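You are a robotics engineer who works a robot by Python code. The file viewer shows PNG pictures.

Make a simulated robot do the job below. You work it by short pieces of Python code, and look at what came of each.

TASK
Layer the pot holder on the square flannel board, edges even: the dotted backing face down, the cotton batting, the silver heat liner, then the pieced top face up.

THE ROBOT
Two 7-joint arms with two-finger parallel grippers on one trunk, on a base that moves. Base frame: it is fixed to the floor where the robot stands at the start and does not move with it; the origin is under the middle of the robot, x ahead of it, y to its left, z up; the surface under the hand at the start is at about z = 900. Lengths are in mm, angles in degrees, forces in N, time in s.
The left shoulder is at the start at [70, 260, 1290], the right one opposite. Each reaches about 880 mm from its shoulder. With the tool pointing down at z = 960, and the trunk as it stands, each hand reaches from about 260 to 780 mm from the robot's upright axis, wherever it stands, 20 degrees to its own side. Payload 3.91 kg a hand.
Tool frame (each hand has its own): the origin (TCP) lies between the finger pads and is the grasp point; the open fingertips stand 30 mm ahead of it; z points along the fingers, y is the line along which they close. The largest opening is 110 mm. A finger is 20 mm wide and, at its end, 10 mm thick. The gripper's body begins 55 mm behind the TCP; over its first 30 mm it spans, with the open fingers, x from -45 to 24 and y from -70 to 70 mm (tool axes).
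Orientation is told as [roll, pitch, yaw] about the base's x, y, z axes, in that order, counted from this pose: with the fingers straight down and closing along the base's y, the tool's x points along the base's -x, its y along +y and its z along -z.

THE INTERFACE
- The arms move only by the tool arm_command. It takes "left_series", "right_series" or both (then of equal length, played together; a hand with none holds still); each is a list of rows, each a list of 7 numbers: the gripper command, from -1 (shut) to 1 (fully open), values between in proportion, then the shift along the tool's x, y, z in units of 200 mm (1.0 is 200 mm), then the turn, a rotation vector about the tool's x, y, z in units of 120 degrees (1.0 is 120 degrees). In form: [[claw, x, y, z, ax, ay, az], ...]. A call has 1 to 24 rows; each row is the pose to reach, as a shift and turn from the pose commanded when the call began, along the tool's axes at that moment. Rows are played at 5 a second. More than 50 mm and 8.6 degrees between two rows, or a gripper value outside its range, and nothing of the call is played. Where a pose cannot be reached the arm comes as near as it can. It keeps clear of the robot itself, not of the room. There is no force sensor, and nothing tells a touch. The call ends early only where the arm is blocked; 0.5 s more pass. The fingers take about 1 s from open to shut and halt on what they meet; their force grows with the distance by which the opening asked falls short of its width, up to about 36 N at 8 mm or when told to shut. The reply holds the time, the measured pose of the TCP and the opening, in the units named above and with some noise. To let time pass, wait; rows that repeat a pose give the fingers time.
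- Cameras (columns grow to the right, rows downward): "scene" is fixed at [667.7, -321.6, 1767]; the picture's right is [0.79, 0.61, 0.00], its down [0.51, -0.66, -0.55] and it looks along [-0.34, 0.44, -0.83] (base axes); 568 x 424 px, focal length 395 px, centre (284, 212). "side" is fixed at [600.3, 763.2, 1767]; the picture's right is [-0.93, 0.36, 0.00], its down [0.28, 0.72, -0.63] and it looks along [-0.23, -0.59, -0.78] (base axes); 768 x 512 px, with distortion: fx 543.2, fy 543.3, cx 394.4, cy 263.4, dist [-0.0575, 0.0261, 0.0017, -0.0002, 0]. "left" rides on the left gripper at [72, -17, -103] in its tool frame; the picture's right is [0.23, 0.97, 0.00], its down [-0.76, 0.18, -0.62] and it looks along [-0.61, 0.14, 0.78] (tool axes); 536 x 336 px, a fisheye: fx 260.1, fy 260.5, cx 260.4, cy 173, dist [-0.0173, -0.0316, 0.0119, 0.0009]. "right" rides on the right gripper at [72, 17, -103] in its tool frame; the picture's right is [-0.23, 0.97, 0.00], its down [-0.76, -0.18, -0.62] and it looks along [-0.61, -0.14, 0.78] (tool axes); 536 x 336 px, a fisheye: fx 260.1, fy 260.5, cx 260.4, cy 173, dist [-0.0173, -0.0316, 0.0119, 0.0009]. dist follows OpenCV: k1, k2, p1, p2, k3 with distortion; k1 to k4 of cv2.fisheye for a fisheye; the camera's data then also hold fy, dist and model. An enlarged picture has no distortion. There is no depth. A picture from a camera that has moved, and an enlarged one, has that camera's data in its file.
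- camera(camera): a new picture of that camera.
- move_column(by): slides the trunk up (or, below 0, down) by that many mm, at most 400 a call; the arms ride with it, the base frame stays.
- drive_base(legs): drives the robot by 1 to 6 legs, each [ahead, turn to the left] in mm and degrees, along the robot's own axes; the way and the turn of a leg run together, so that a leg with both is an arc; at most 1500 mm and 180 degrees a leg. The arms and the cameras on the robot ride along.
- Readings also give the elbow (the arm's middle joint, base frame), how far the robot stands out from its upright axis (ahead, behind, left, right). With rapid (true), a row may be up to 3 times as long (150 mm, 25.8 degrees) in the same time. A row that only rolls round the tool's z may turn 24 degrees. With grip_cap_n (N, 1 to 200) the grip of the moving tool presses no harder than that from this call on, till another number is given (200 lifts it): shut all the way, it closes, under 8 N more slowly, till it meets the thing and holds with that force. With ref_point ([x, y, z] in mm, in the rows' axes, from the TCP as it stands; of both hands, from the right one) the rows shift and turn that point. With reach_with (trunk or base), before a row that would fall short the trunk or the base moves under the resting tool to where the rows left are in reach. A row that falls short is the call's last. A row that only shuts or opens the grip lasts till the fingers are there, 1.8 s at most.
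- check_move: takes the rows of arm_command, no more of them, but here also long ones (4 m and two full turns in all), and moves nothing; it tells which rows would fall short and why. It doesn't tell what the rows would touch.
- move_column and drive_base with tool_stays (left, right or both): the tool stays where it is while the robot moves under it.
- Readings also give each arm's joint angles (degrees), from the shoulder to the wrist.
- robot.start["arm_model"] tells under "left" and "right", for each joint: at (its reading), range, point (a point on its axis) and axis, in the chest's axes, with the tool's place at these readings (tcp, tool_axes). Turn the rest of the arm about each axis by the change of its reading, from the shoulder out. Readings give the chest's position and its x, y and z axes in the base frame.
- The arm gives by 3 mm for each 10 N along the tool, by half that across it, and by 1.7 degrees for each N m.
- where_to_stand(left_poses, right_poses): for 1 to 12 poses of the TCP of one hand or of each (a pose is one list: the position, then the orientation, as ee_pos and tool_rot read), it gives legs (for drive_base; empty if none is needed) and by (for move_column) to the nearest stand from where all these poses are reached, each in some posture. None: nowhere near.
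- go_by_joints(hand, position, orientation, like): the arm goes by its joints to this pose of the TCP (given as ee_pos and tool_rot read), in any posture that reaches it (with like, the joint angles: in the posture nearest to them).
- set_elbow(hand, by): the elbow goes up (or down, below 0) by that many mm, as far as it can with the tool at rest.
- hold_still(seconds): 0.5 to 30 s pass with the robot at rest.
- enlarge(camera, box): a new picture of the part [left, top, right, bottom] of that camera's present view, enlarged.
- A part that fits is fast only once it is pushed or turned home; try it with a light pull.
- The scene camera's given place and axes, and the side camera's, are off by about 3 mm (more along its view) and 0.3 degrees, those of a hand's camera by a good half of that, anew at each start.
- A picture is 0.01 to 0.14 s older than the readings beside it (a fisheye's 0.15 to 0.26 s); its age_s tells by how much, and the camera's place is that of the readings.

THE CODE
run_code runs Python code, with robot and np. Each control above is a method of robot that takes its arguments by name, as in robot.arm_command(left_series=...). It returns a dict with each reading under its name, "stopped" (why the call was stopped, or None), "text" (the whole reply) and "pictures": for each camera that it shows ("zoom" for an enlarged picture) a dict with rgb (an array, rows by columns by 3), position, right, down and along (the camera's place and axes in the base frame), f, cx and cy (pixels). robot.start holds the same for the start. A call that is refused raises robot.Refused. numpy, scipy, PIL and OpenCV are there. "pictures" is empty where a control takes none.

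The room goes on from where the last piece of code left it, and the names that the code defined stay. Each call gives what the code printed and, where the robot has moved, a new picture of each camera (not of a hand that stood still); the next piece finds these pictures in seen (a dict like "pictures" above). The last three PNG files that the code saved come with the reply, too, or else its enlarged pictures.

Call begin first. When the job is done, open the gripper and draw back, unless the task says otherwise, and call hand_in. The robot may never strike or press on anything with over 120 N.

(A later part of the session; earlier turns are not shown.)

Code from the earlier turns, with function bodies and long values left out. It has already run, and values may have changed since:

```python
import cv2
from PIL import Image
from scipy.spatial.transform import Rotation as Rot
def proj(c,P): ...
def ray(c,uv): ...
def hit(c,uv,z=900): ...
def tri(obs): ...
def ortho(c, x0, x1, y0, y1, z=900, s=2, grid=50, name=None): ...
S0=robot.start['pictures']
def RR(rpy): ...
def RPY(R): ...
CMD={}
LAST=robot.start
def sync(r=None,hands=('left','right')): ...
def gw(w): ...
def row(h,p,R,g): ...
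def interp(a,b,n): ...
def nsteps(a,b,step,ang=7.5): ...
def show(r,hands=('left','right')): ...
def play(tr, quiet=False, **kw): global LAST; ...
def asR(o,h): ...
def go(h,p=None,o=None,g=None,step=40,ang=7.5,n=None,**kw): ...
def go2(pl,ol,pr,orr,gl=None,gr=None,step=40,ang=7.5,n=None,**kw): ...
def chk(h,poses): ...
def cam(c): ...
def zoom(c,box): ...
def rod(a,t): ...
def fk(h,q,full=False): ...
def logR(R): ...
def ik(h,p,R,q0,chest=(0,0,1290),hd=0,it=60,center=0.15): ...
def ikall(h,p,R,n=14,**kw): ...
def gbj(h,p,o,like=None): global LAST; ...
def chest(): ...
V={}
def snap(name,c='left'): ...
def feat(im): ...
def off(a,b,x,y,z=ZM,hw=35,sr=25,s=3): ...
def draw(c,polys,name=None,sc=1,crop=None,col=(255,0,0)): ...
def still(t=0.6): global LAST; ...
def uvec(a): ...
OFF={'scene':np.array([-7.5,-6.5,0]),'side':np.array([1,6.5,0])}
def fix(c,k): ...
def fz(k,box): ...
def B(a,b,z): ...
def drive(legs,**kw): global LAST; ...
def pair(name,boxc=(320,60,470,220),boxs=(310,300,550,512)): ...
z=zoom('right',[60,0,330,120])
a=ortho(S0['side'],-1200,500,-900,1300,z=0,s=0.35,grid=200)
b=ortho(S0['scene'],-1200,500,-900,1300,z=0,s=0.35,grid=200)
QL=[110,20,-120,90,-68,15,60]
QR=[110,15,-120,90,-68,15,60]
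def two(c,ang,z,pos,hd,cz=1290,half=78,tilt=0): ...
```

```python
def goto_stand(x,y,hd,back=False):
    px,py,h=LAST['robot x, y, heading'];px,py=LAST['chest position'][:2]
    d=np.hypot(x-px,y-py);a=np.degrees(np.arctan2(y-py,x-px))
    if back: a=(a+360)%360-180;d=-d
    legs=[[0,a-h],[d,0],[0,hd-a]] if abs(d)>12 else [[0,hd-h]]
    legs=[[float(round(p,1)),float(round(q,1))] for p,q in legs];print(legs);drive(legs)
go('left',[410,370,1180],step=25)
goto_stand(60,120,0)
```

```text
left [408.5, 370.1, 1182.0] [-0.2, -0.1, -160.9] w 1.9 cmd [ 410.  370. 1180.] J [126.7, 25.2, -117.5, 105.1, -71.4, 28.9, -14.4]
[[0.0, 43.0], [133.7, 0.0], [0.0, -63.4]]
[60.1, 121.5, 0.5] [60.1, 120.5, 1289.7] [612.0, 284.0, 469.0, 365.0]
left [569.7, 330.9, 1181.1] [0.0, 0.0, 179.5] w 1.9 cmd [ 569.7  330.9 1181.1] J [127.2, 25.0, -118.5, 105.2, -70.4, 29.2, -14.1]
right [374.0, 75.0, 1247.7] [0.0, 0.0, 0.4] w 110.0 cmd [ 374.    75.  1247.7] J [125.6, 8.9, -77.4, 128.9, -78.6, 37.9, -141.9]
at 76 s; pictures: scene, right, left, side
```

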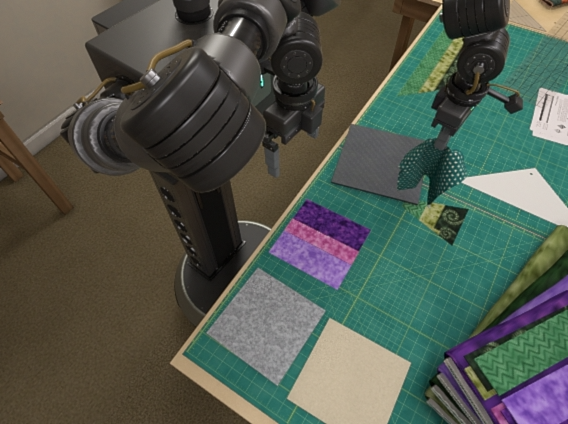

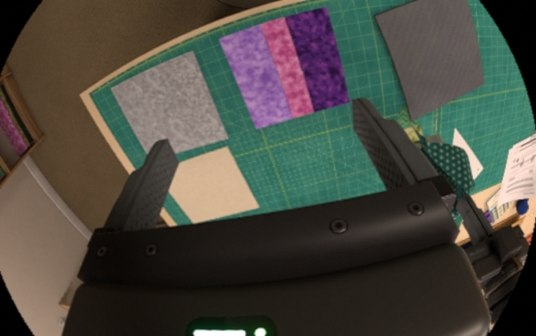

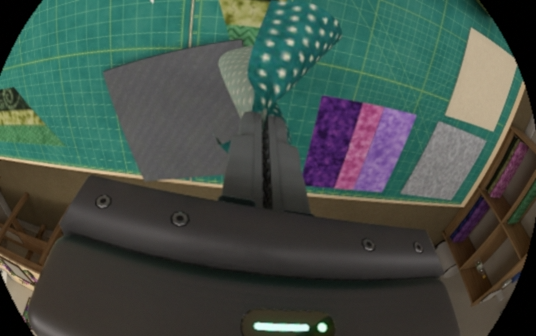

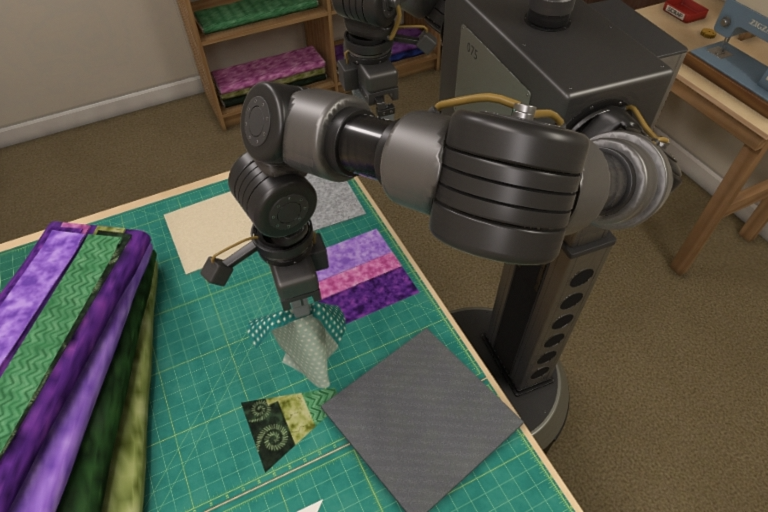

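```python
q,e,m=ik('right',[450,-200,1170],RR([0,0,90]),QR,**chest());print(q,e,m)
gbj('right',[450,-200,1170],[0,0,90],q)
for p in ([650,70,1130],[650,130,1040],[650,230,940]): print(ik('left',p,RR([0,0,184]),LAST['left_joint angles'],**chest()))
go('left',[652,70,1150],[0,0,184],step=20);still(0.8)
BX=dict(boxc=(320,180,500,350),boxs=(160,220,380,420))
go('left',[652,85,1095],step=10);pair('o1.png',**BX)
go('left',[648,150,1035],step=10);pair('o2.png',**BX)
go('left',[645,205,990],step=10);pair('o3.png',**BX)
```

```text
[ 134.73913676   50.09362141 -117.48115492  134.59704714  -76.62065587
   25.32796205   81.16118615] 1.2452250724328225e-13 7.379344133574989
right [450.1, -199.3, 1170.0] [0.2, 0.1, 90.2] w 110.0 cmd [ 450. -200. 1170.] J [133.5, 50.5, -115.3, 134.3, -78.3, 25.8, 80.6]
(array([ 114.9925623 ,  -19.65646063, -126.77306866,   52.81704837,
        -66.20188274,   45.54835512,  -12.04728136]), np.float64(1.0485857415421836e-11), np.float64(3.343539371622576))
(array([ 103.91798391,   -7.68367628, -117.68250367,   64.02215429,
        -68.85399501,   25.11543276,  -13.45482876]), np.float64(5.697932732323289e-13), np.float64(15.14600498899641))
(array([  91.68377679,    6.71839068, -113.54758009,   70.78074658,
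        -68.33282404,    9.10041434,  -21.03646952]), np.float64(3.763172755706036e-13), np.float64(15.667175960605661))
left [654.2, 69.5, 1151.7] [-0.1, -0.3, -176.1] w 1.9 cmd [ 652.   70. 1150.] J [115.9, -21.0, -127.8, 48.7, -69.1, 48.9, -16.1]
left [651.5, 85.7, 1095.7] [-0.1, -0.2, -176.1] w 1.9 cmd [ 652.   85. 1095.] J [110.4, -16.2, -123.8, 55.9, -66.9, 38.1, -12.6]
left [650.1, 148.9, 1034.9] [-0.1, -0.2, -176.1] w 1.9 cmd [ 648.  150. 1035.] J [105.3, -5.4, -122.2, 68.8, -63.4, 26.1, -10.5]
left [645.4, 205.5, 990.0] [0.0, -0.2, -176.1] w 1.9 cmd [645. 205. 990.] J [101.8, 2.4, -123.5, 75.8, -60.4, 19.3, -11.6]
at 94 s; pictures: scene, right, left, side, o1.png, o2.png, o3.png
```

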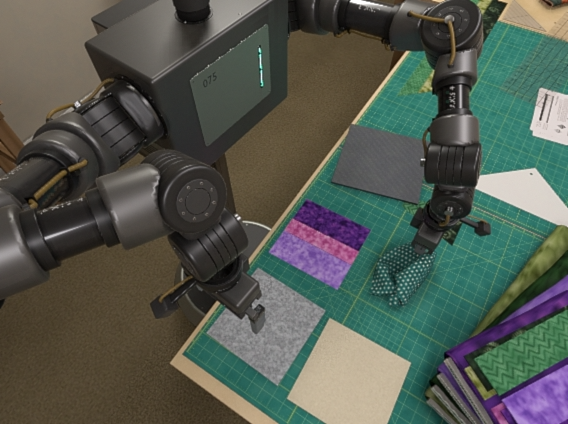

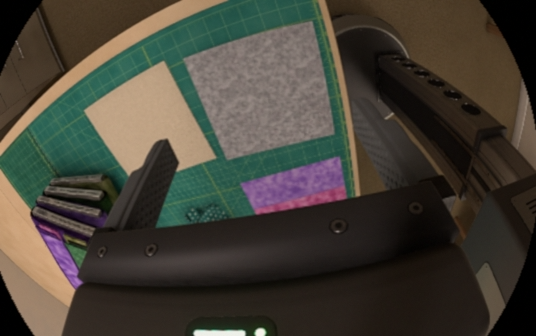

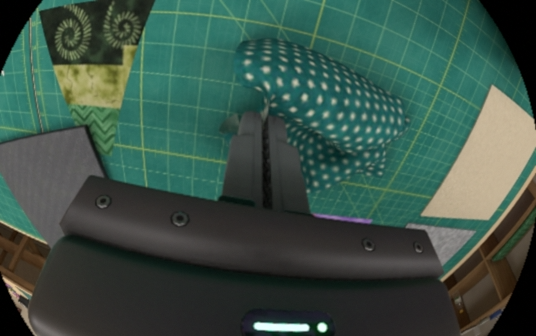

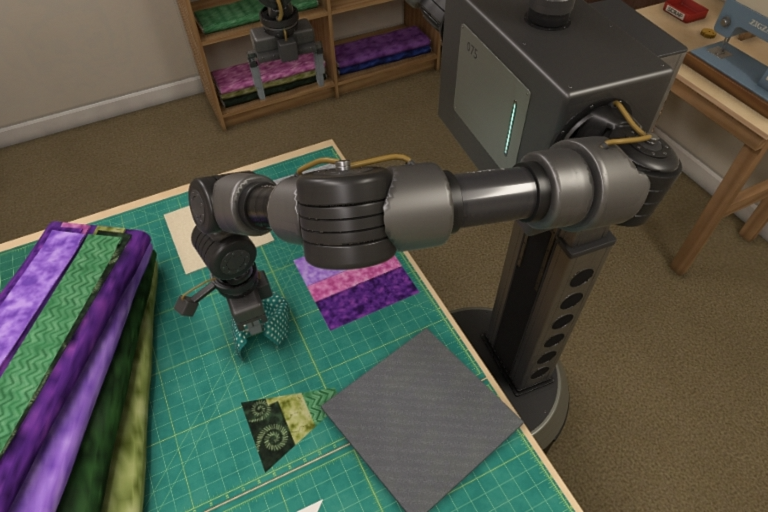

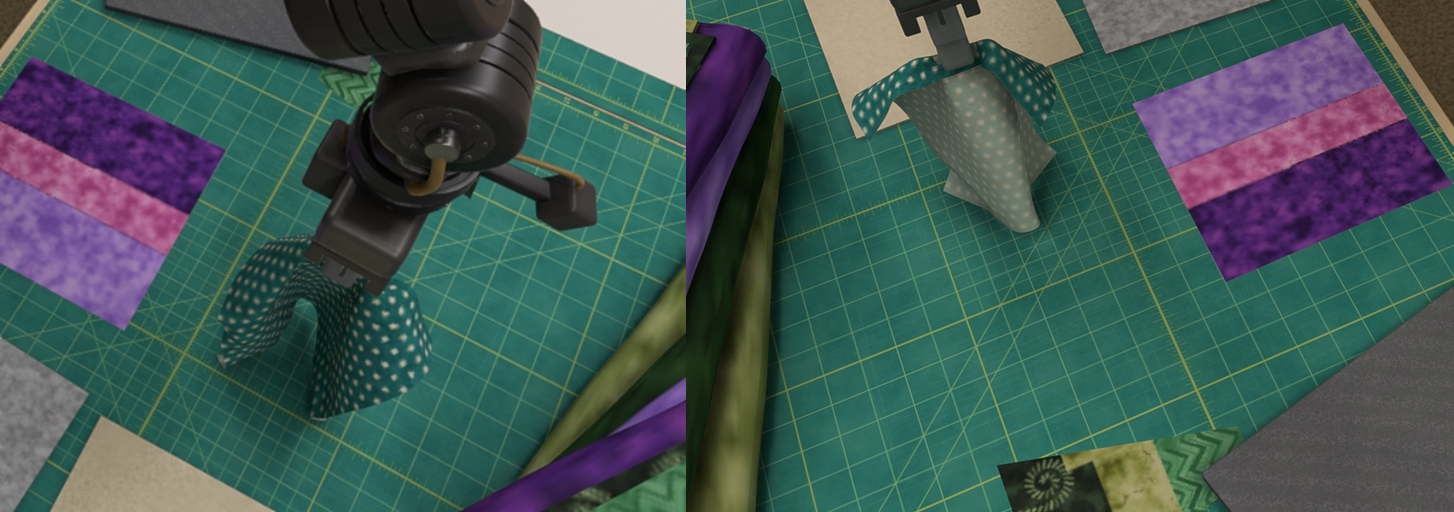

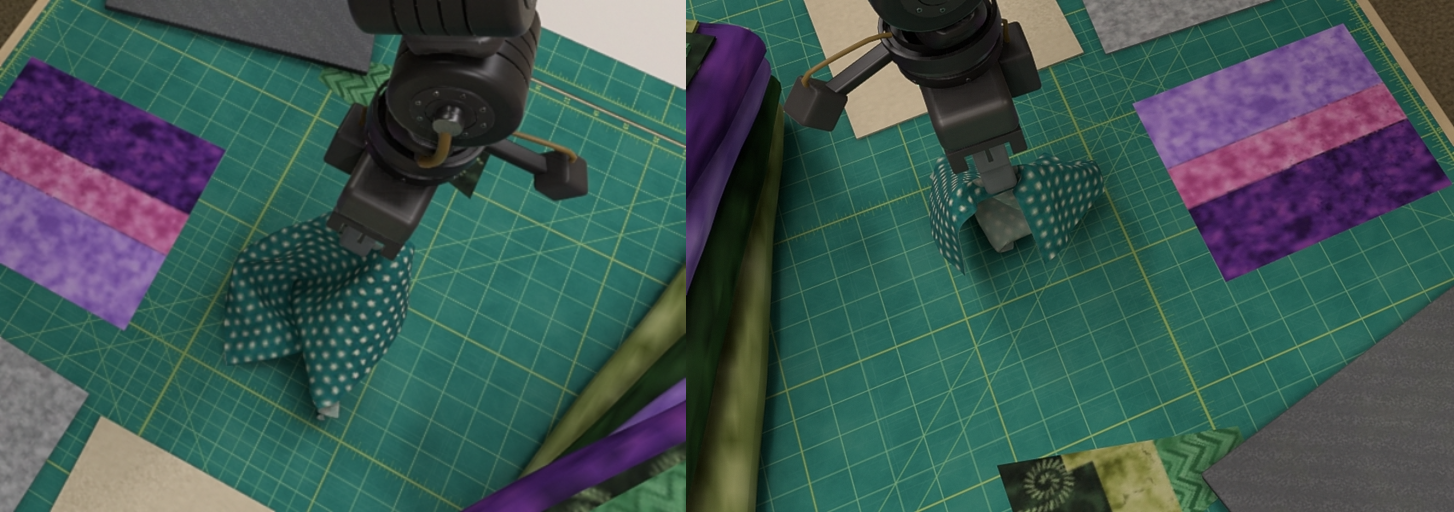

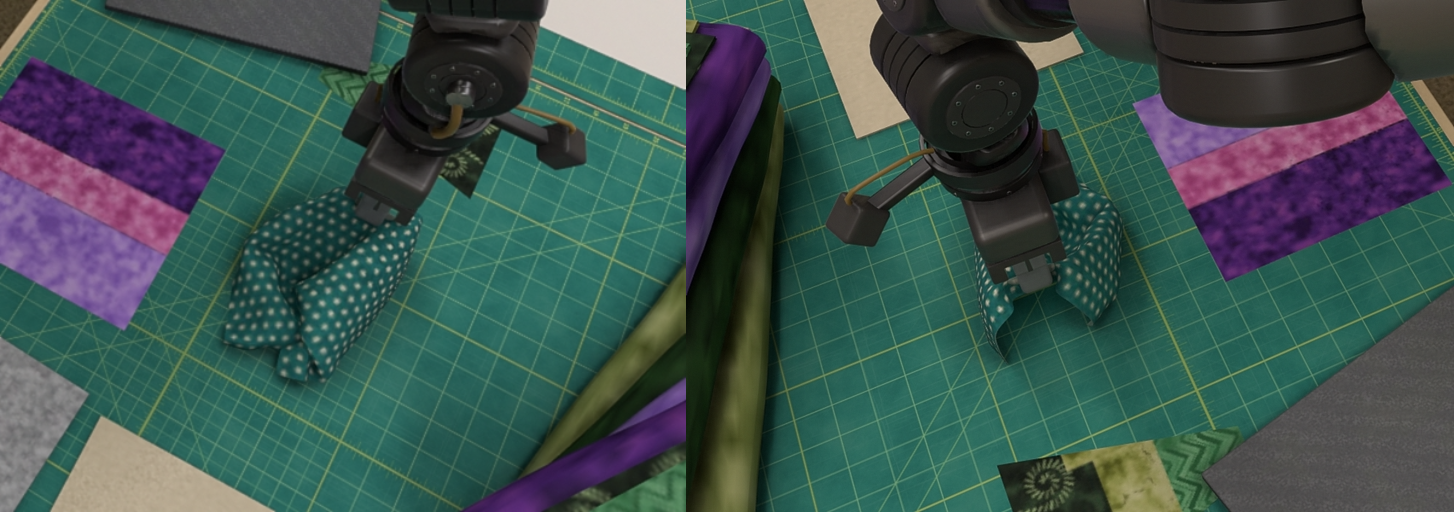

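```python
go('left',[640,150,1190],step=20)
go('left',[570,170,1190],[0,0,-90],step=20,ang=6);still(1.5)
def zat(k,P,half):
    c=cam(k) if k in('left','right') else fix(S0[k],k)
    uv=proj(c,P);d=np.linalg.norm(np.array(P)-c['position']);h=half/d*c['f']
    H,W=c['rgb'].shape[:2]
    box=[max(0,uv[0]-h),max(0,uv[1]-h),min(W,uv[0]+h),min(H,uv[1]+h)]
    z=zoom(k,box)
    return fix(z,k) if k in OFF else z
a=zat('scene',[570,170,1090],140);b=zat('side',[570,170,1090],140);c=zoom('left',[150,0,380,200])
```

```text
left [642.6, 148.4, 1191.2] [-0.1, -0.2, -176.1] w 1.9 cmd [ 640.  150. 1190.] J [121.5, -5.8, -119.3, 67.3, -72.5, 41.2, -15.2]
left [570.2, 168.5, 1192.2] [0.1, -0.1, -90.2] w 1.9 cmd [ 570.  170. 1190.] J [123.7, 4.3, -110.3, 92.5, -70.9, 32.9, 87.1]
at 103 s; pictures: scene, left, side, 110_zoom.png, 111_zoom.png, 112_zoom.png
```

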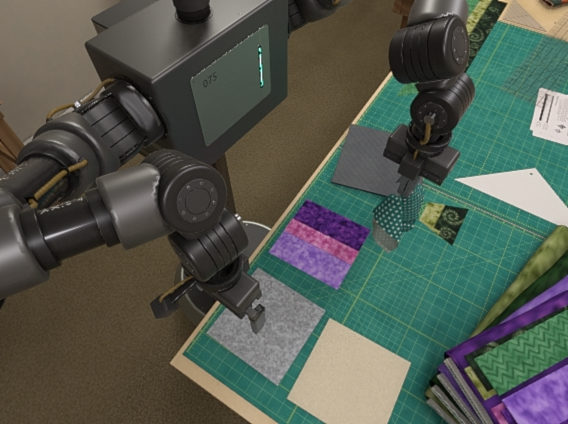

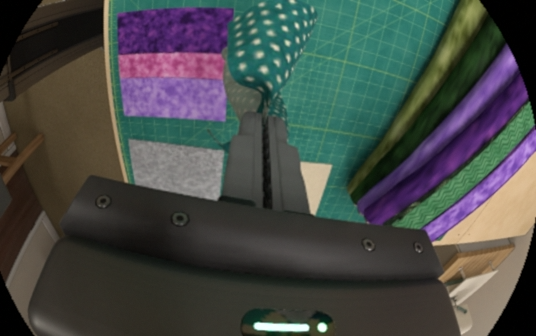

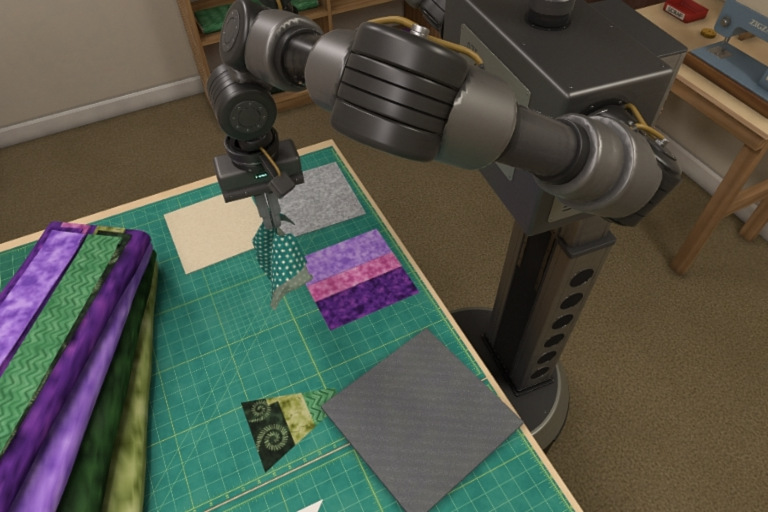

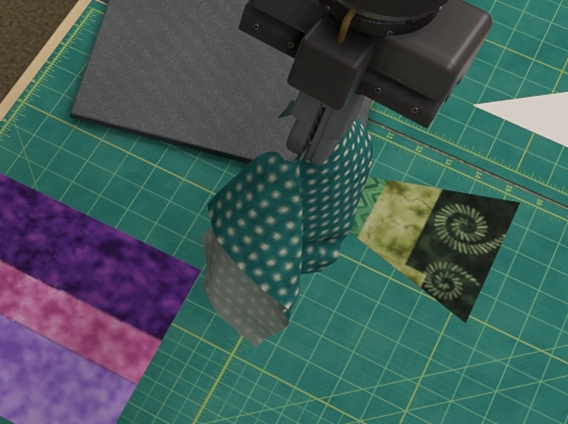

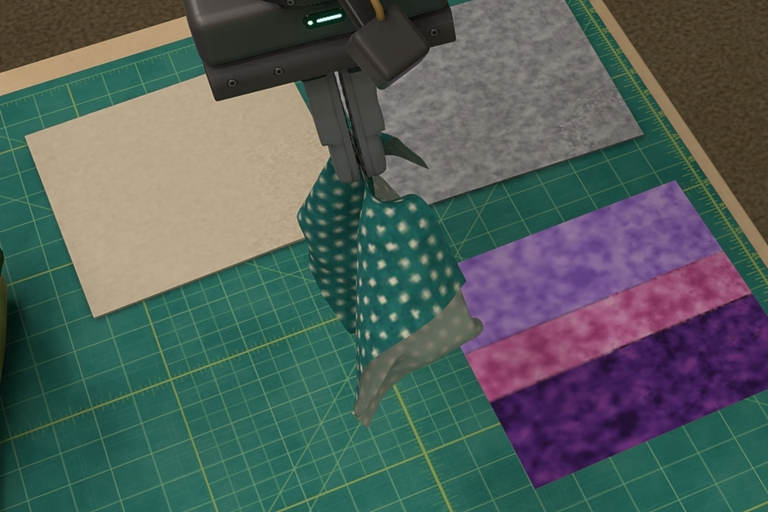

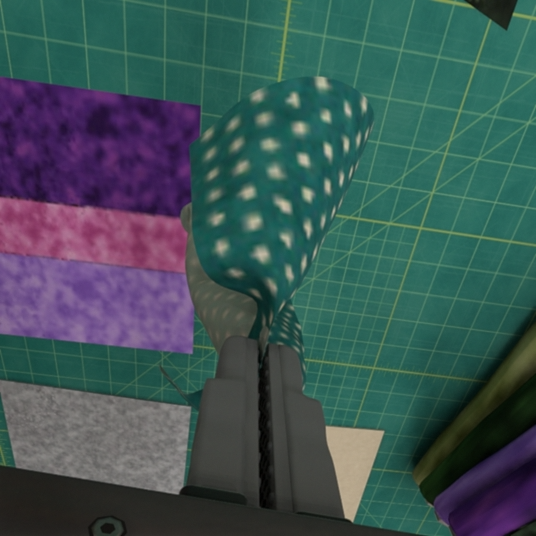

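```python
print('A',tri([(a,(208,206)),(b,(428,168)),(c,(161,367))]))
print('B',tri([(a,(281,116)),(b,(465,285)),(c,(190,146))]))
def RZ(z,x):
    z=np.array(z,float);z/=np.linalg.norm(z);x=np.array(x,float);x-=z*(x@z);x/=np.linalg.norm(x)
    return np.stack([x,np.cross(z,x),z],1)
for zz in ([0,1,0],[0.5,0.86,0],[0,0.86,-0.5],[0.7,0.7,0]):
  for xx in ([0,0,1],[0,0,-1]):
    R=RZ(zz,xx);print(zz,xx,[(np.round(q).astype(int).tolist(),round(m)) for q,m in ikall('right',[540,100,1110],R,n=8,**chest())])
```

```text
A (array([ 533.61804203,  131.89775012, 1108.0600193 ]), [array([1.6, 0.6]), array([0. , 1.1]), array([-2.7,  1.1])])
B (array([ 535.74002244,  220.43069686, 1109.51122618]), [array([1.9, 0.6]), array([1.5, 0. ]), array([-1.6,  1.3])])
[0, 1, 0] [0, 0, 1] [([39, 31, -41, 109, -43, 18, -126], 35), ([54, 40, -70, 110, -16, 21, -119], 34), ([72, 42, -100, 110, 8, 21, -112], 34)]
[0, 1, 0] [0, 0, -1] [([74, 41, -103, 110, 11, 21, 69], 34), ([60, 42, -81, 110, -7, 21, 64], 34)]
[0.5, 0.86, 0] [0, 0, 1] [([18, 19, -22, 126, -41, -21, -132], 18), ([39, 39, -64, 127, -1, -20, -128], 17)]
[0.5, 0.86, 0] [0, 0, -1] [([17, 17, -19, 126, -45, -21, 48], 18), ([48, 41, -78, 127, 9, -20, 53], 17)]
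[0, 0.86, -0.5] [0, 0, 1] [([68, 36, -65, 114, -50, 5, -107], 30), ([87, 39, -96, 115, -26, 9, -101], 29)]
[0, 0.86, -0.5] [0, 0, -1] [([66, 35, -62, 114, -53, 5, 73], 30), ([86, 39, -94, 115, -27, 8, 79], 29)]
[0.7, 0.7, 0] [0, 0, 1] [([9, 9, -20, 132, -32, -37, -147], 12), ([29, 31, -61, 132, 12, -37, -146], 12)]
[0.7, 0.7, 0] [0, 0, -1] [([8, 7, -19, 132, -34, -37, 33], 12), ([27, 30, -57, 132, 8, -37, 34], 12)]
at 103 s; pictures: none, as the robot has not moved
```

```python
A0=np.array([533.6,131.9,1108])-np.array([570.2,168.5,1192.2])
go('left',[590,170,1210],[0,0,-25],step=20,ang=5)
A=np.array(LAST['left_ee_pos'])+Rot.from_euler('z',65,degrees=True).apply(A0);print(A)
Rg=RZ(uvec(45),[0,0,-1])
pre=A-uvec(45)*110
chk('right',[(pre+[0,-60,20],Rg),(pre,Rg)])
go('right',pre+[0,-60,20],Rg);go('right',pre,Rg,g=gw(50));still(1.5)
a=zat('scene',A,100);b=zat('side',A,100);c=zoom('right',[150,0,380,200])
```

```text
left [592.2, 168.6, 1209.8] [0.0, 0.2, -24.9] w 1.9 cmd [ 590.  170. 1210.] J [125.7, 1.9, -113.4, 85.0, -71.6, 37.5, 146.4]
[ 609.90303663  119.96130661 1125.6       ]
every row is in reach
right [532.1, -18.6, 1146.2] [21.9, -89.9, 23.3] w 110.0 cmd [ 532.1  -17.8 1145.6] J [66.8, 58.1, -107.1, 140.2, 37.1, -27.1, 49.0]
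right [531.5, 40.3, 1125.2] [-6.7, -90.1, 51.9] w 50.4 cmd [ 532.1   42.2 1125.6] J [60.2, 45.8, -105.2, 137.3, 44.2, -32.9, 38.7]
at 114 s; pictures: scene, right, left, side, 119_zoom.png, 120_zoom.png, 121_zoom.png
```

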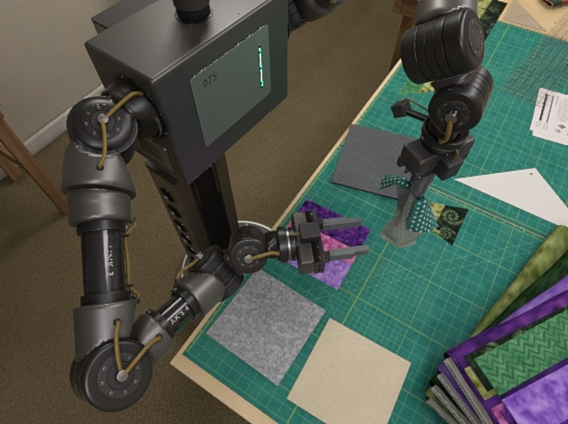

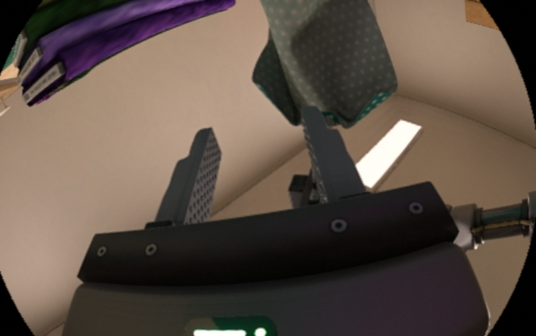

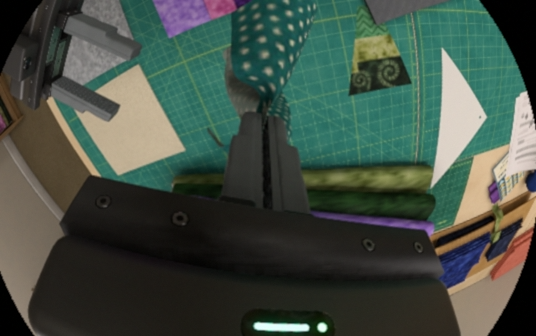

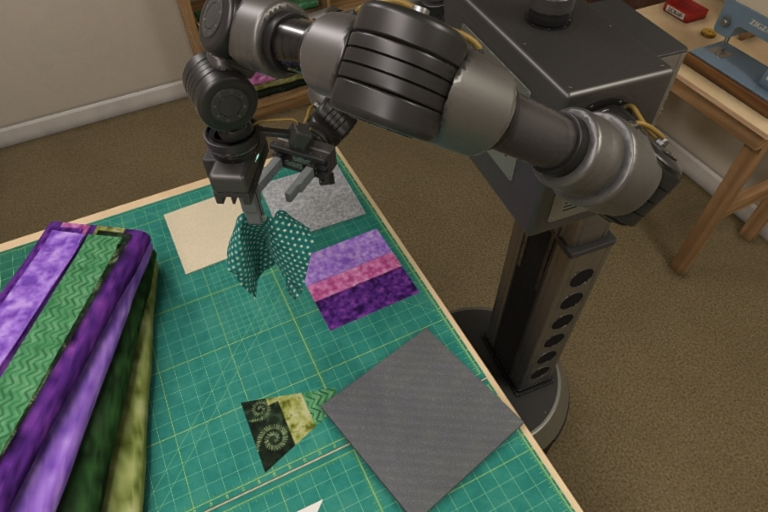

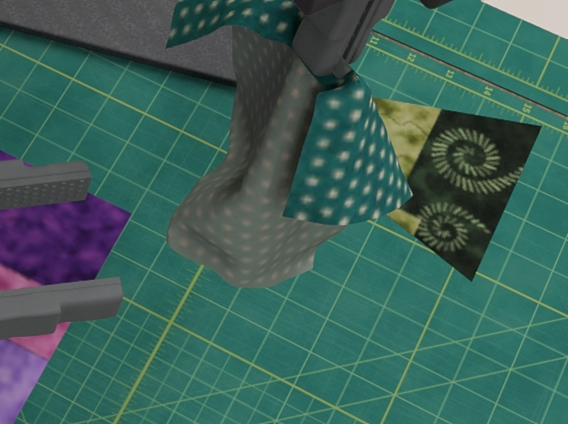

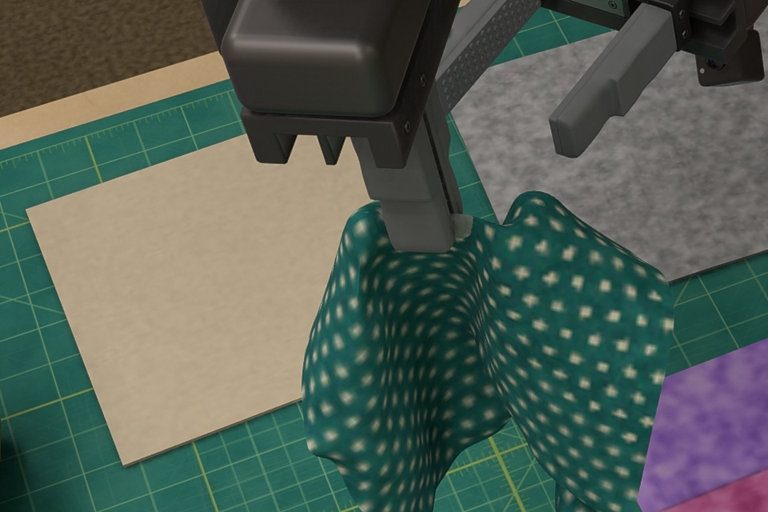

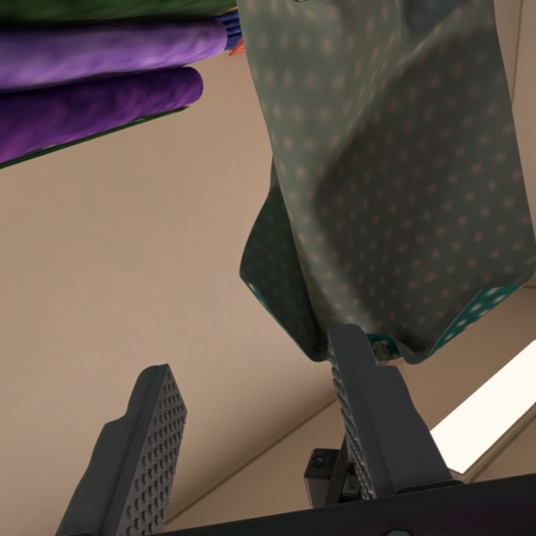

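```python
print(LAST['right_elbow'])
pa=tri([(a,(283,215)),(c,(240,273))]);print('A',pa)
pt=tri([(a,(318,95)),(c,(318,362))]);print('top',pt)
for s in [(273,160),(260,210),(268,190)]: print('side',tri([(a,(410,197)),(c,s)]), tri([(a,(345,224)),(c,s)]))
L=cam('left');print(proj(L,pa[0]),proj(b,pa[0]))
```

```text
[378.7, -384.3, 1142.3]
A (array([ 612.99665188,  119.73686145, 1118.97874971]), [array([1.9, 9.4]), array([9. , 2.5])])
top (array([ 599.69958466,  144.97713731, 1177.56361183]), [array([2.1, 4.6]), array([3.8, 1.3])])
side (array([ 652.29300563,  191.26890087, 1086.28040622]), [array([0.8, 3.5]), array([3. , 0.9])]) (array([ 631.69337216,  165.68446693, 1080.76259701]), [array([-0.8, -3.8]), array([-3.6, -1.1])])
side (array([ 652.81924638,  174.9858553 , 1107.09654766]), [array([1. , 4.4]), array([3.6, 1. ])]) (array([ 632.73752554,  151.87716385, 1099.47728048]), [array([-0.6, -3. ]), array([-2.7, -0.8])])
side (array([ 652.09516443,  182.28169128, 1098.68625608]), [array([0.6, 2.4]), array([2.1, 0.6])]) (array([ 631.83608081,  158.07460637, 1091.90263001]), [array([-1. , -4.8]), array([-4.4, -1.3])])
[208.64409632 128.3849779 ] [379.34841711 268.9486783 ]
at 114 s; pictures: none, as the robot has not moved
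```

```python
def nrm(v): v=np.array(v,float);return v/np.linalg.norm(v)
A=np.array([612,120,1120.]);sd=nrm([0.53,0.8,-0.26]);tp=nrm([-0.2,0.39,0.9])
Rg=RZ(0.94*sd+0.34*tp,-tp)
tipT=A+24*sd+16*tp;Pg=tipT-30*Rg[:,2]
chk('right',[(Pg-40*Rg[:,2],Rg),(Pg,Rg)])
go('right',Pg-70*Rg[:,2],Rg,g=gw(32),step=20);go('right',Pg-35*Rg[:,2],step=15);still(0.8)
a=zat('scene',A,70);c=zoom('right',[200,40,360,200]);b=zoom('left',[140,60,300,200])
```

```text
every row is in reach
right [577.8, 55.5, 1121.4] [-99.2, -68.0, 162.6] w 32.2 cmd [ 577.9   55.8 1122.1] J [71.9, 46.7, -107.6, 118.9, 27.4, -3.5, 42.4]
right [595.7, 88.7, 1124.1] [-99.3, -68.1, 162.6] w 32.2 cmd [ 593.2   87.2 1124.2] J [72.9, 41.0, -107.1, 115.3, 27.4, -6.2, 44.1]
at 117 s; pictures: scene, right, side, 128_zoom.png, 129_zoom.png, 130_zoom.png
```

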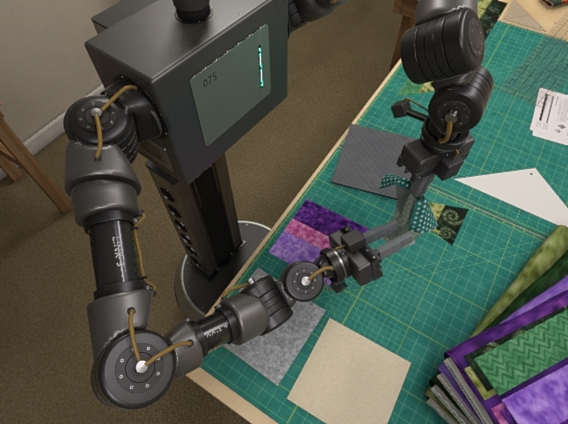

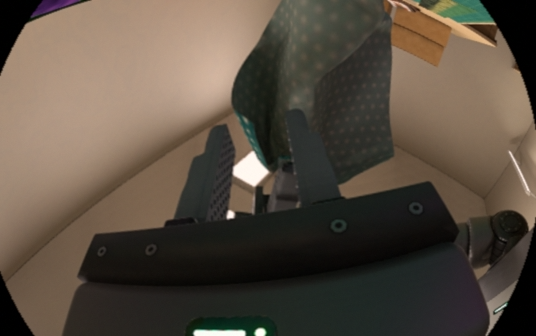

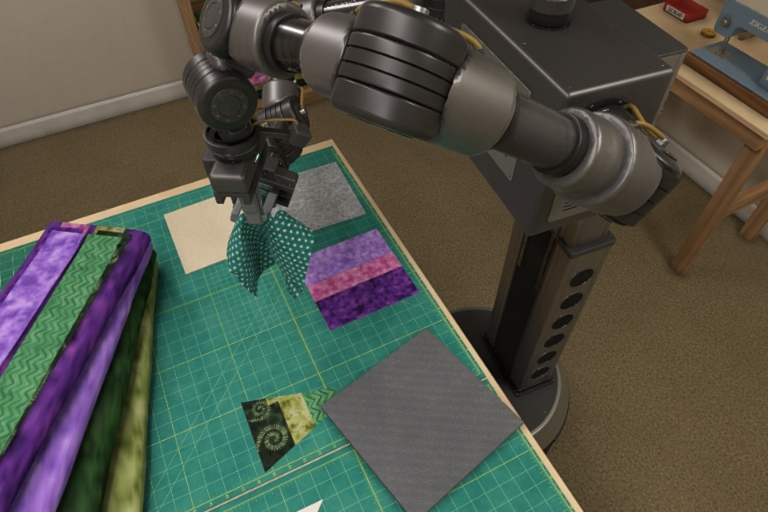

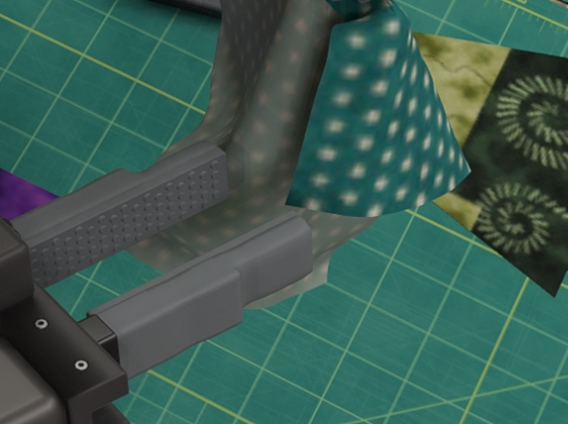

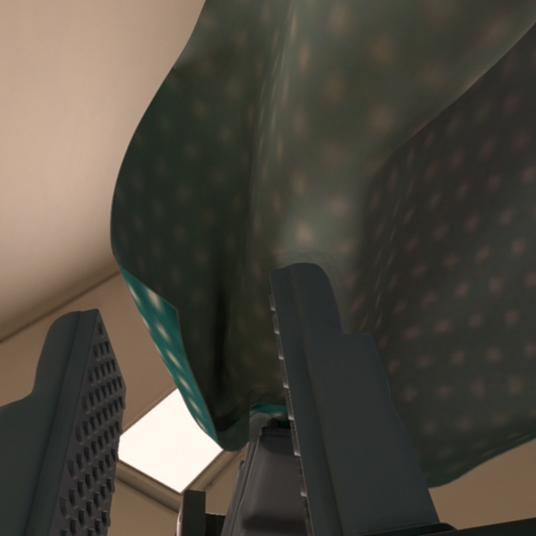

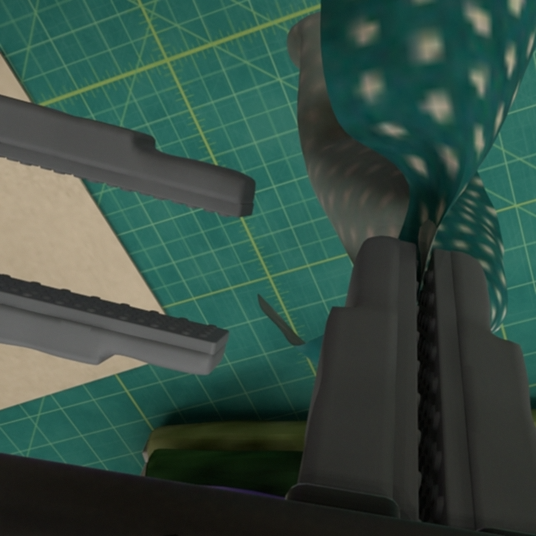

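```python
def tool(h,P):
    return RR(LAST[h+'_tool_rot']).T@(np.array(P)-np.array(LAST[h+'_ee_pos']))
pa=tri([(a,(286,204)),(c,(177,310)),(b,(259,294))]);print(pa,tool('right',pa[0]))
ps=tri([(a,(375,217)),(c,(112,235))]);print(ps,tool('right',ps[0]))
At=tool('right',pa[0])
want=np.array([8,3,8.])
dp=CMD['right'][1]@(At-want);print(dp)
R_=CMD['right'][1]
lat=R_@np.array([At[0]-want[0],At[1]-want[1],0])
p0=CMD['right'][0].copy()
go('right',p0+lat,step=8);go('right',p0+dp,step=8);still(0.6)
a=zat('scene',A,70);c=zoom('right',[200,40,360,200]);b=zoom('left',[140,60,300,200])
```

```text
(array([ 612.5981506 ,  120.08655799, 1124.86850238]), [array([ 3.7, -0.2]), array([ 4.5, -2.4]), array([-4.2,  0.2])]) [ 1.79088348 -0.7979603  35.82449387]
(array([ 636.573811  ,  133.30473947, 1122.4717468 ]), [array([1.6, 2.2]), array([3.6, 1.6])]) [ 11.06087069 -14.04976453  58.04507155]
[13.08915736 24.03515892  8.84110768]
right [595.1, 86.6, 1132.1] [-99.3, -68.1, 162.6] w 32.2 cmd [ 594.1   86.3 1131.3] J [73.7, 41.5, -106.7, 115.8, 26.6, -6.4, 45.0]
right [607.4, 112.4, 1133.6] [-99.3, -68.1, 162.6] w 32.2 cmd [ 606.3  111.3 1133. ] J [73.7, 37.4, -105.3, 112.9, 25.7, -8.1, 45.9]
at 121 s; pictures: scene, right, side, 135_zoom.png, 136_zoom.png, 137_zoom.png
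```

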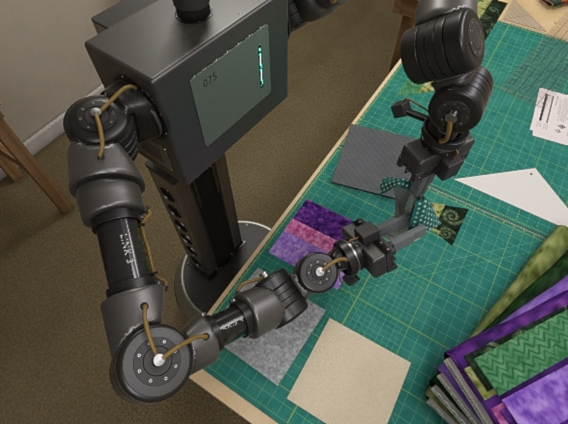

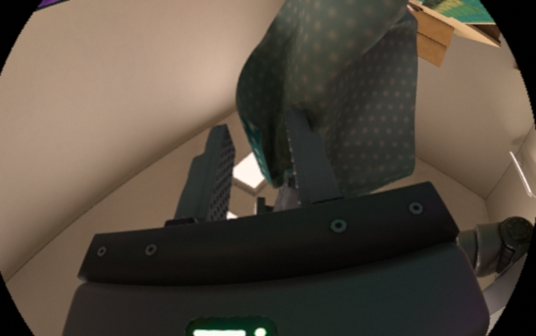

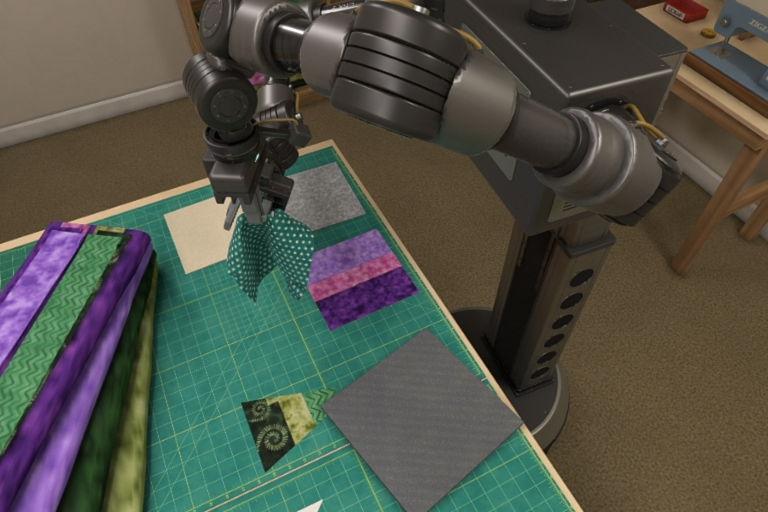

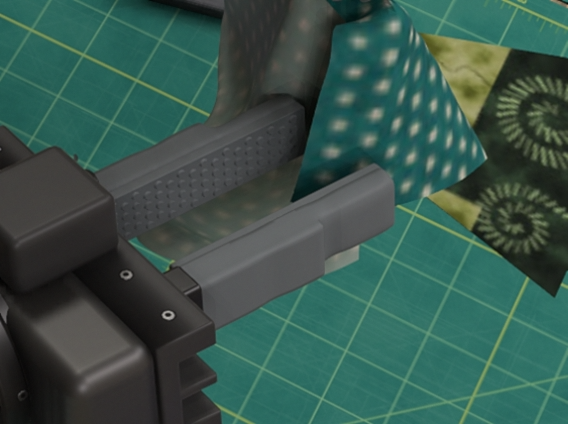

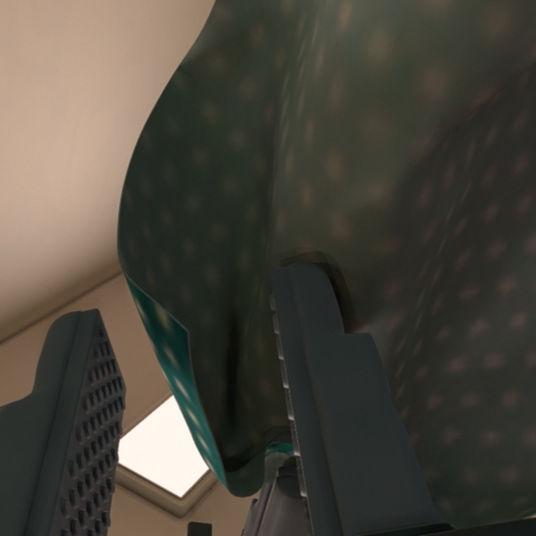

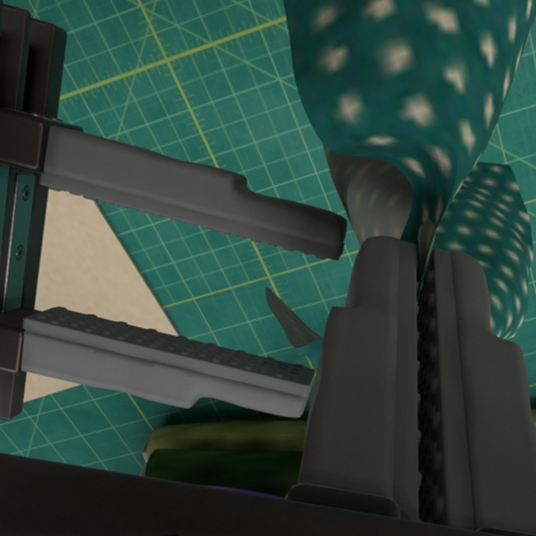

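```python
go('right',g=gw(12),n=2)
go('right',CMD['right'][0]+2*CMD['right'][1][:,2],g=-1,n=4);still(0.6)
go('right',CMD['right'][0]-10*CMD['right'][1][:,2]+[0,0,10],step=5);still(0.6)
a=zat('scene',A,70);c=zoom('right',[200,40,360,200]);b=zoom('left',[140,60,300,200])
```

```text
right [607.7, 112.0, 1133.3] [-99.2, -68.1, 162.5] w 12.3 cmd [ 606.3  111.3 1133. ] J [73.7, 37.4, -105.3, 112.9, 25.7, -8.0, 45.9]
right [606.9, 114.3, 1132.3] [-99.3, -68.1, 162.6] w 1.7 cmd [ 607.1  113.1 1133.1] J [73.6, 37.2, -105.3, 112.6, 25.7, -8.0, 45.9]
right [602.7, 104.8, 1142.7] [-99.3, -68.1, 162.5] w 1.7 cmd [ 602.8  104.1 1142.5] J [75.9, 38.9, -106.5, 115.0, 25.9, -8.8, 47.0]
at 131 s; pictures: scene, right, side, 144_zoom.png, 145_zoom.png, 146_zoom.png
```

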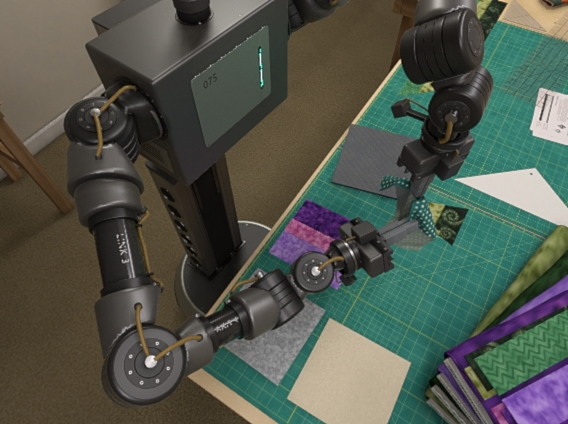

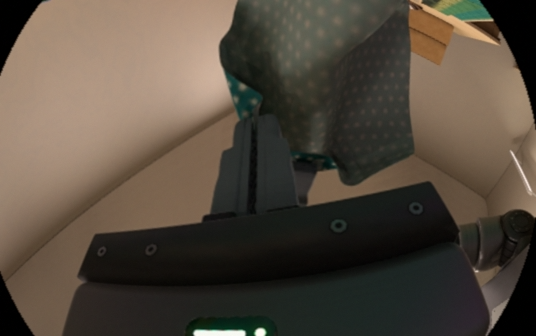

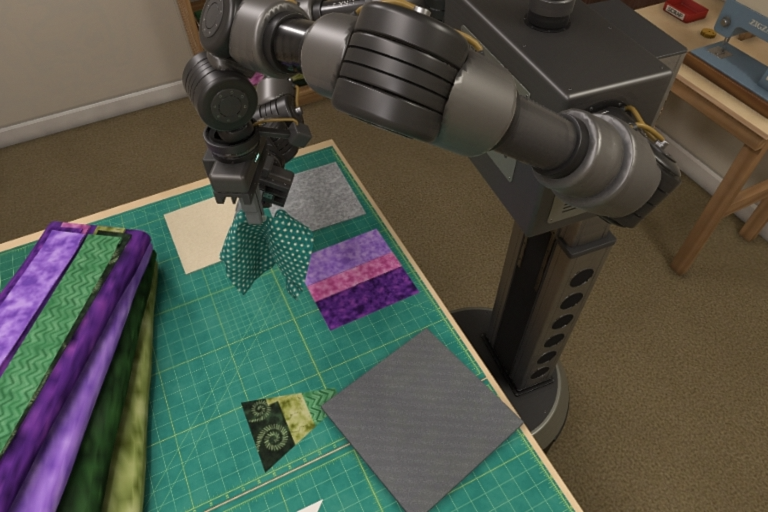

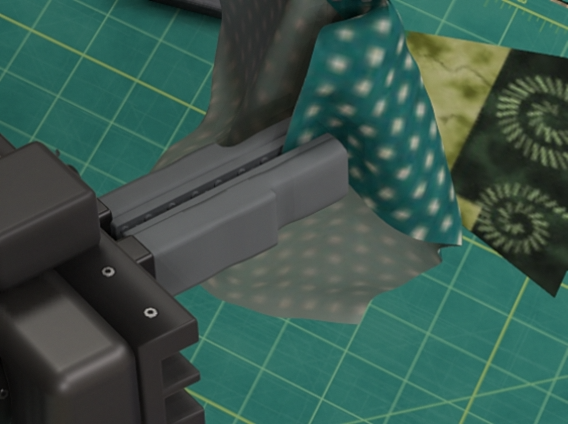

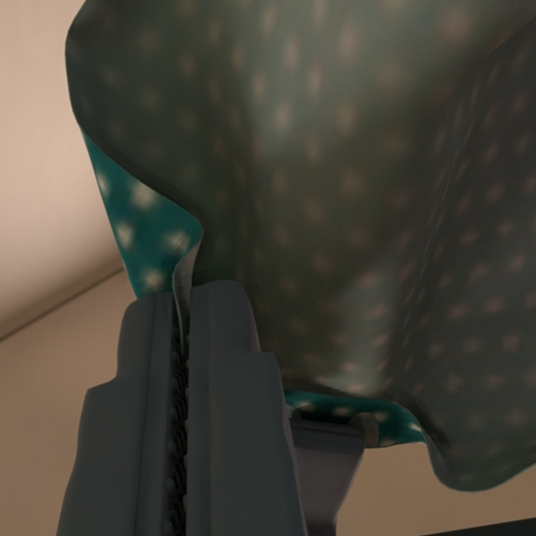

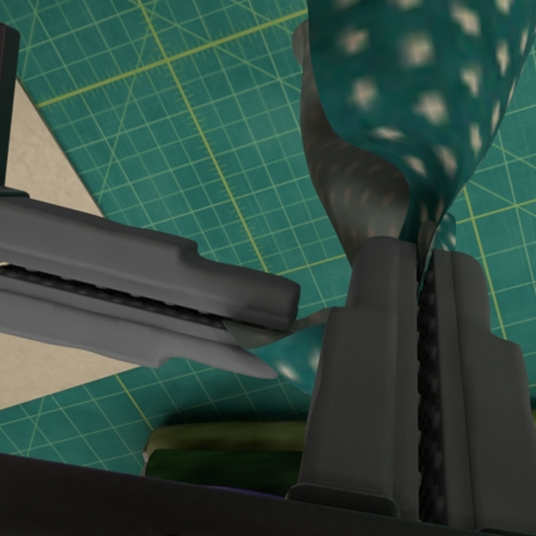

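```python
def column(by):
    global LAST
    r=robot.move_column(by=by);LAST=r
    if r['stopped']: print(r['text'])
    r=still(0.6);sync(r);print(r['chest position']);show(r)
column(85)
go('left',g=gw(14),n=3);go('left',g=gw(50),n=3)
go('left',CMD['left'][0]+[-10,40,15],step=15)
go('left',[560,400,1280],[0,0,-90],step=30)
Rd=RR([0,0,90])
chk('right',[([580,80,1250],Rd)])
go('right',[580,80,1250],Rd,step=15,ang=5);still(1.5)
a=zat('scene',[580,100,1100],160);b=zat('side',[580,100,1100],160)
```

```text
[60.7, 120.5, 1374.8]
left [590.9, 167.0, 1295.1] [0.0, 0.1, -25.0] w 1.9 cmd [ 590.9  167.  1295.1] J [125.9, 1.9, -113.9, 85.3, -70.9, 37.7, 146.7]
right [602.7, 104.5, 1227.5] [-99.3, -68.1, 162.6] w 1.7 cmd [ 602.7  104.5 1227.5] J [75.4, 38.8, -106.2, 114.7, 25.8, -8.6, 46.7]
left [591.2, 166.9, 1294.9] [0.0, 0.1, -25.0] w 14.0 cmd [ 590.9  167.  1295.1] J [125.9, 1.8, -114.0, 85.2, -70.9, 37.7, 146.6]
left [591.0, 169.3, 1296.8] [0.0, 0.1, -25.0] w 49.9 cmd [ 590.9  167.  1295.1] J [126.0, 1.9, -113.9, 85.3, -70.9, 37.8, 146.6]
left [581.4, 208.6, 1309.1] [0.0, 0.0, -25.1] w 49.9 cmd [ 580.9  207.  1310.1] J [128.0, 8.0, -113.1, 91.1, -72.4, 37.3, 145.6]
left [561.3, 402.4, 1280.4] [0.0, -0.2, -90.2] w 49.9 cmd [ 560.  400. 1280.] J [135.5, 31.5, -129.9, 108.0, -65.8, 32.0, 69.1]
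every row is in reach
right [580.7, 80.2, 1249.5] [0.1, 0.0, 90.1] w 1.7 cmd [ 580.   80. 1250.] J [126.5, 1.9, -121.0, 93.3, -58.2, 34.8, 91.5]
at 148 s; pictures: scene, right, left, side, 157_zoom.png, 158_zoom.png
```

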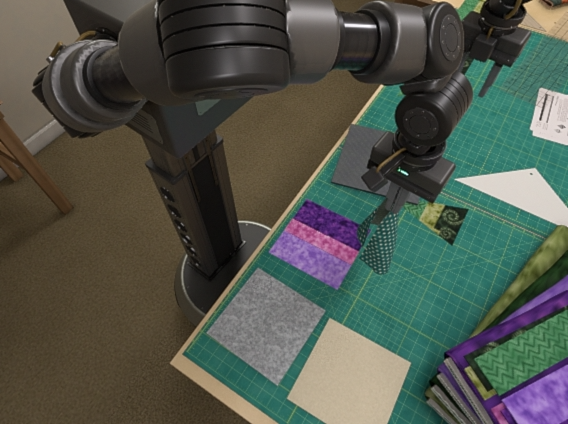

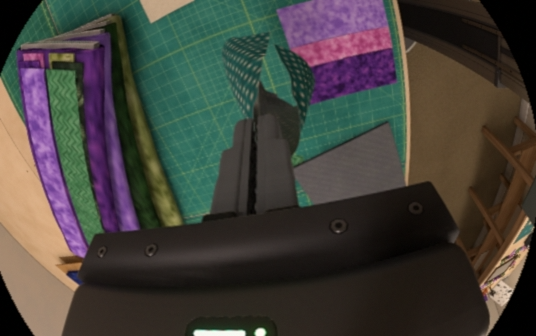

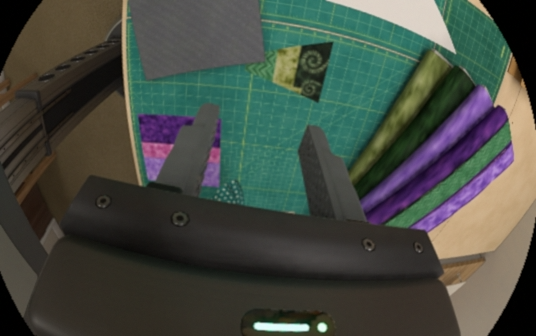

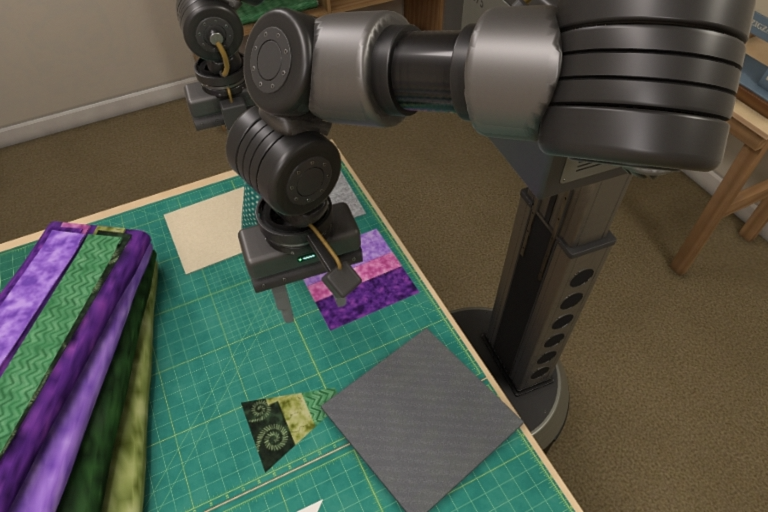

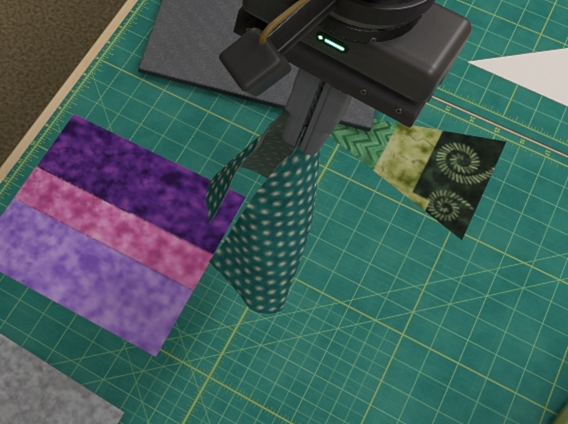

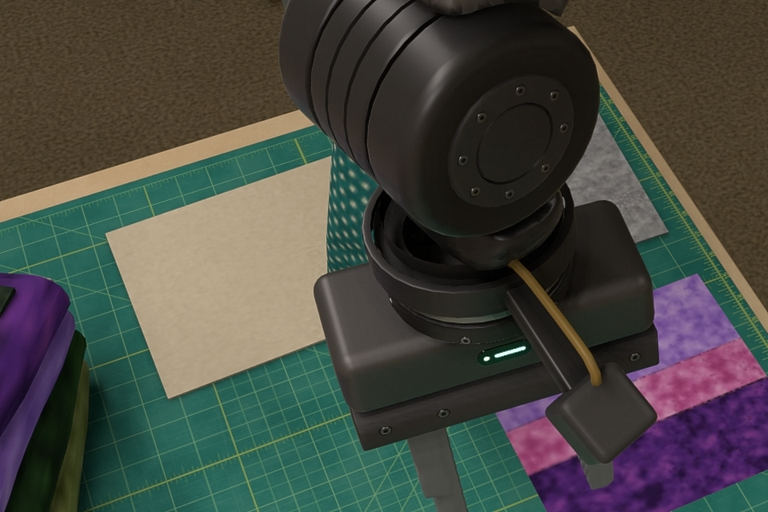

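```python
Rl=RZ(uvec(-65),[0,0,-1])
pl=np.array([505,260,1110])
chk('left',[([520,330,1180],RZ([0.3,-0.6,-0.7],[0,0.7,-0.7])),(pl,Rl)])
go('left',[520,330,1180],RZ([0.3,-0.6,-0.7],[0,0.7,-0.7]),step=30);go('left',pl,Rl,step=30);still(1)
print(LAST['left_elbow'])
a=zat('scene',[580,90,1100],160);b=zat('side',[580,90,1100],160);c=zoom('left',[150,0,380,200]);d=zoom('right',[190,0,340,170])
Image.fromarray(np.hstack([c['rgb'],d['rgb']])).save('o1.png');Image.fromarray(a['rgb']).save('o2.png');Image.fromarray(b['rgb']).save('o3.png')
```

```text
every row is in reach
left [522.1, 331.5, 1180.5] [17.1, -40.7, -88.3] w 49.9 cmd [ 520.  330. 1180.] J [112.4, 58.8, -122.2, 131.4, -29.5, -3.8, 75.5]
left [507.0, 263.7, 1109.3] [82.9, -89.7, -147.5] w 49.9 cmd [ 505.  260. 1110.] J [63.6, 55.6, -117.9, 119.6, 33.8, 8.6, 53.4]
[332.3, 681.3, 1257.4]
at 154 s; pictures: scene, left, side, o1.png, o2.png, o3.png
```

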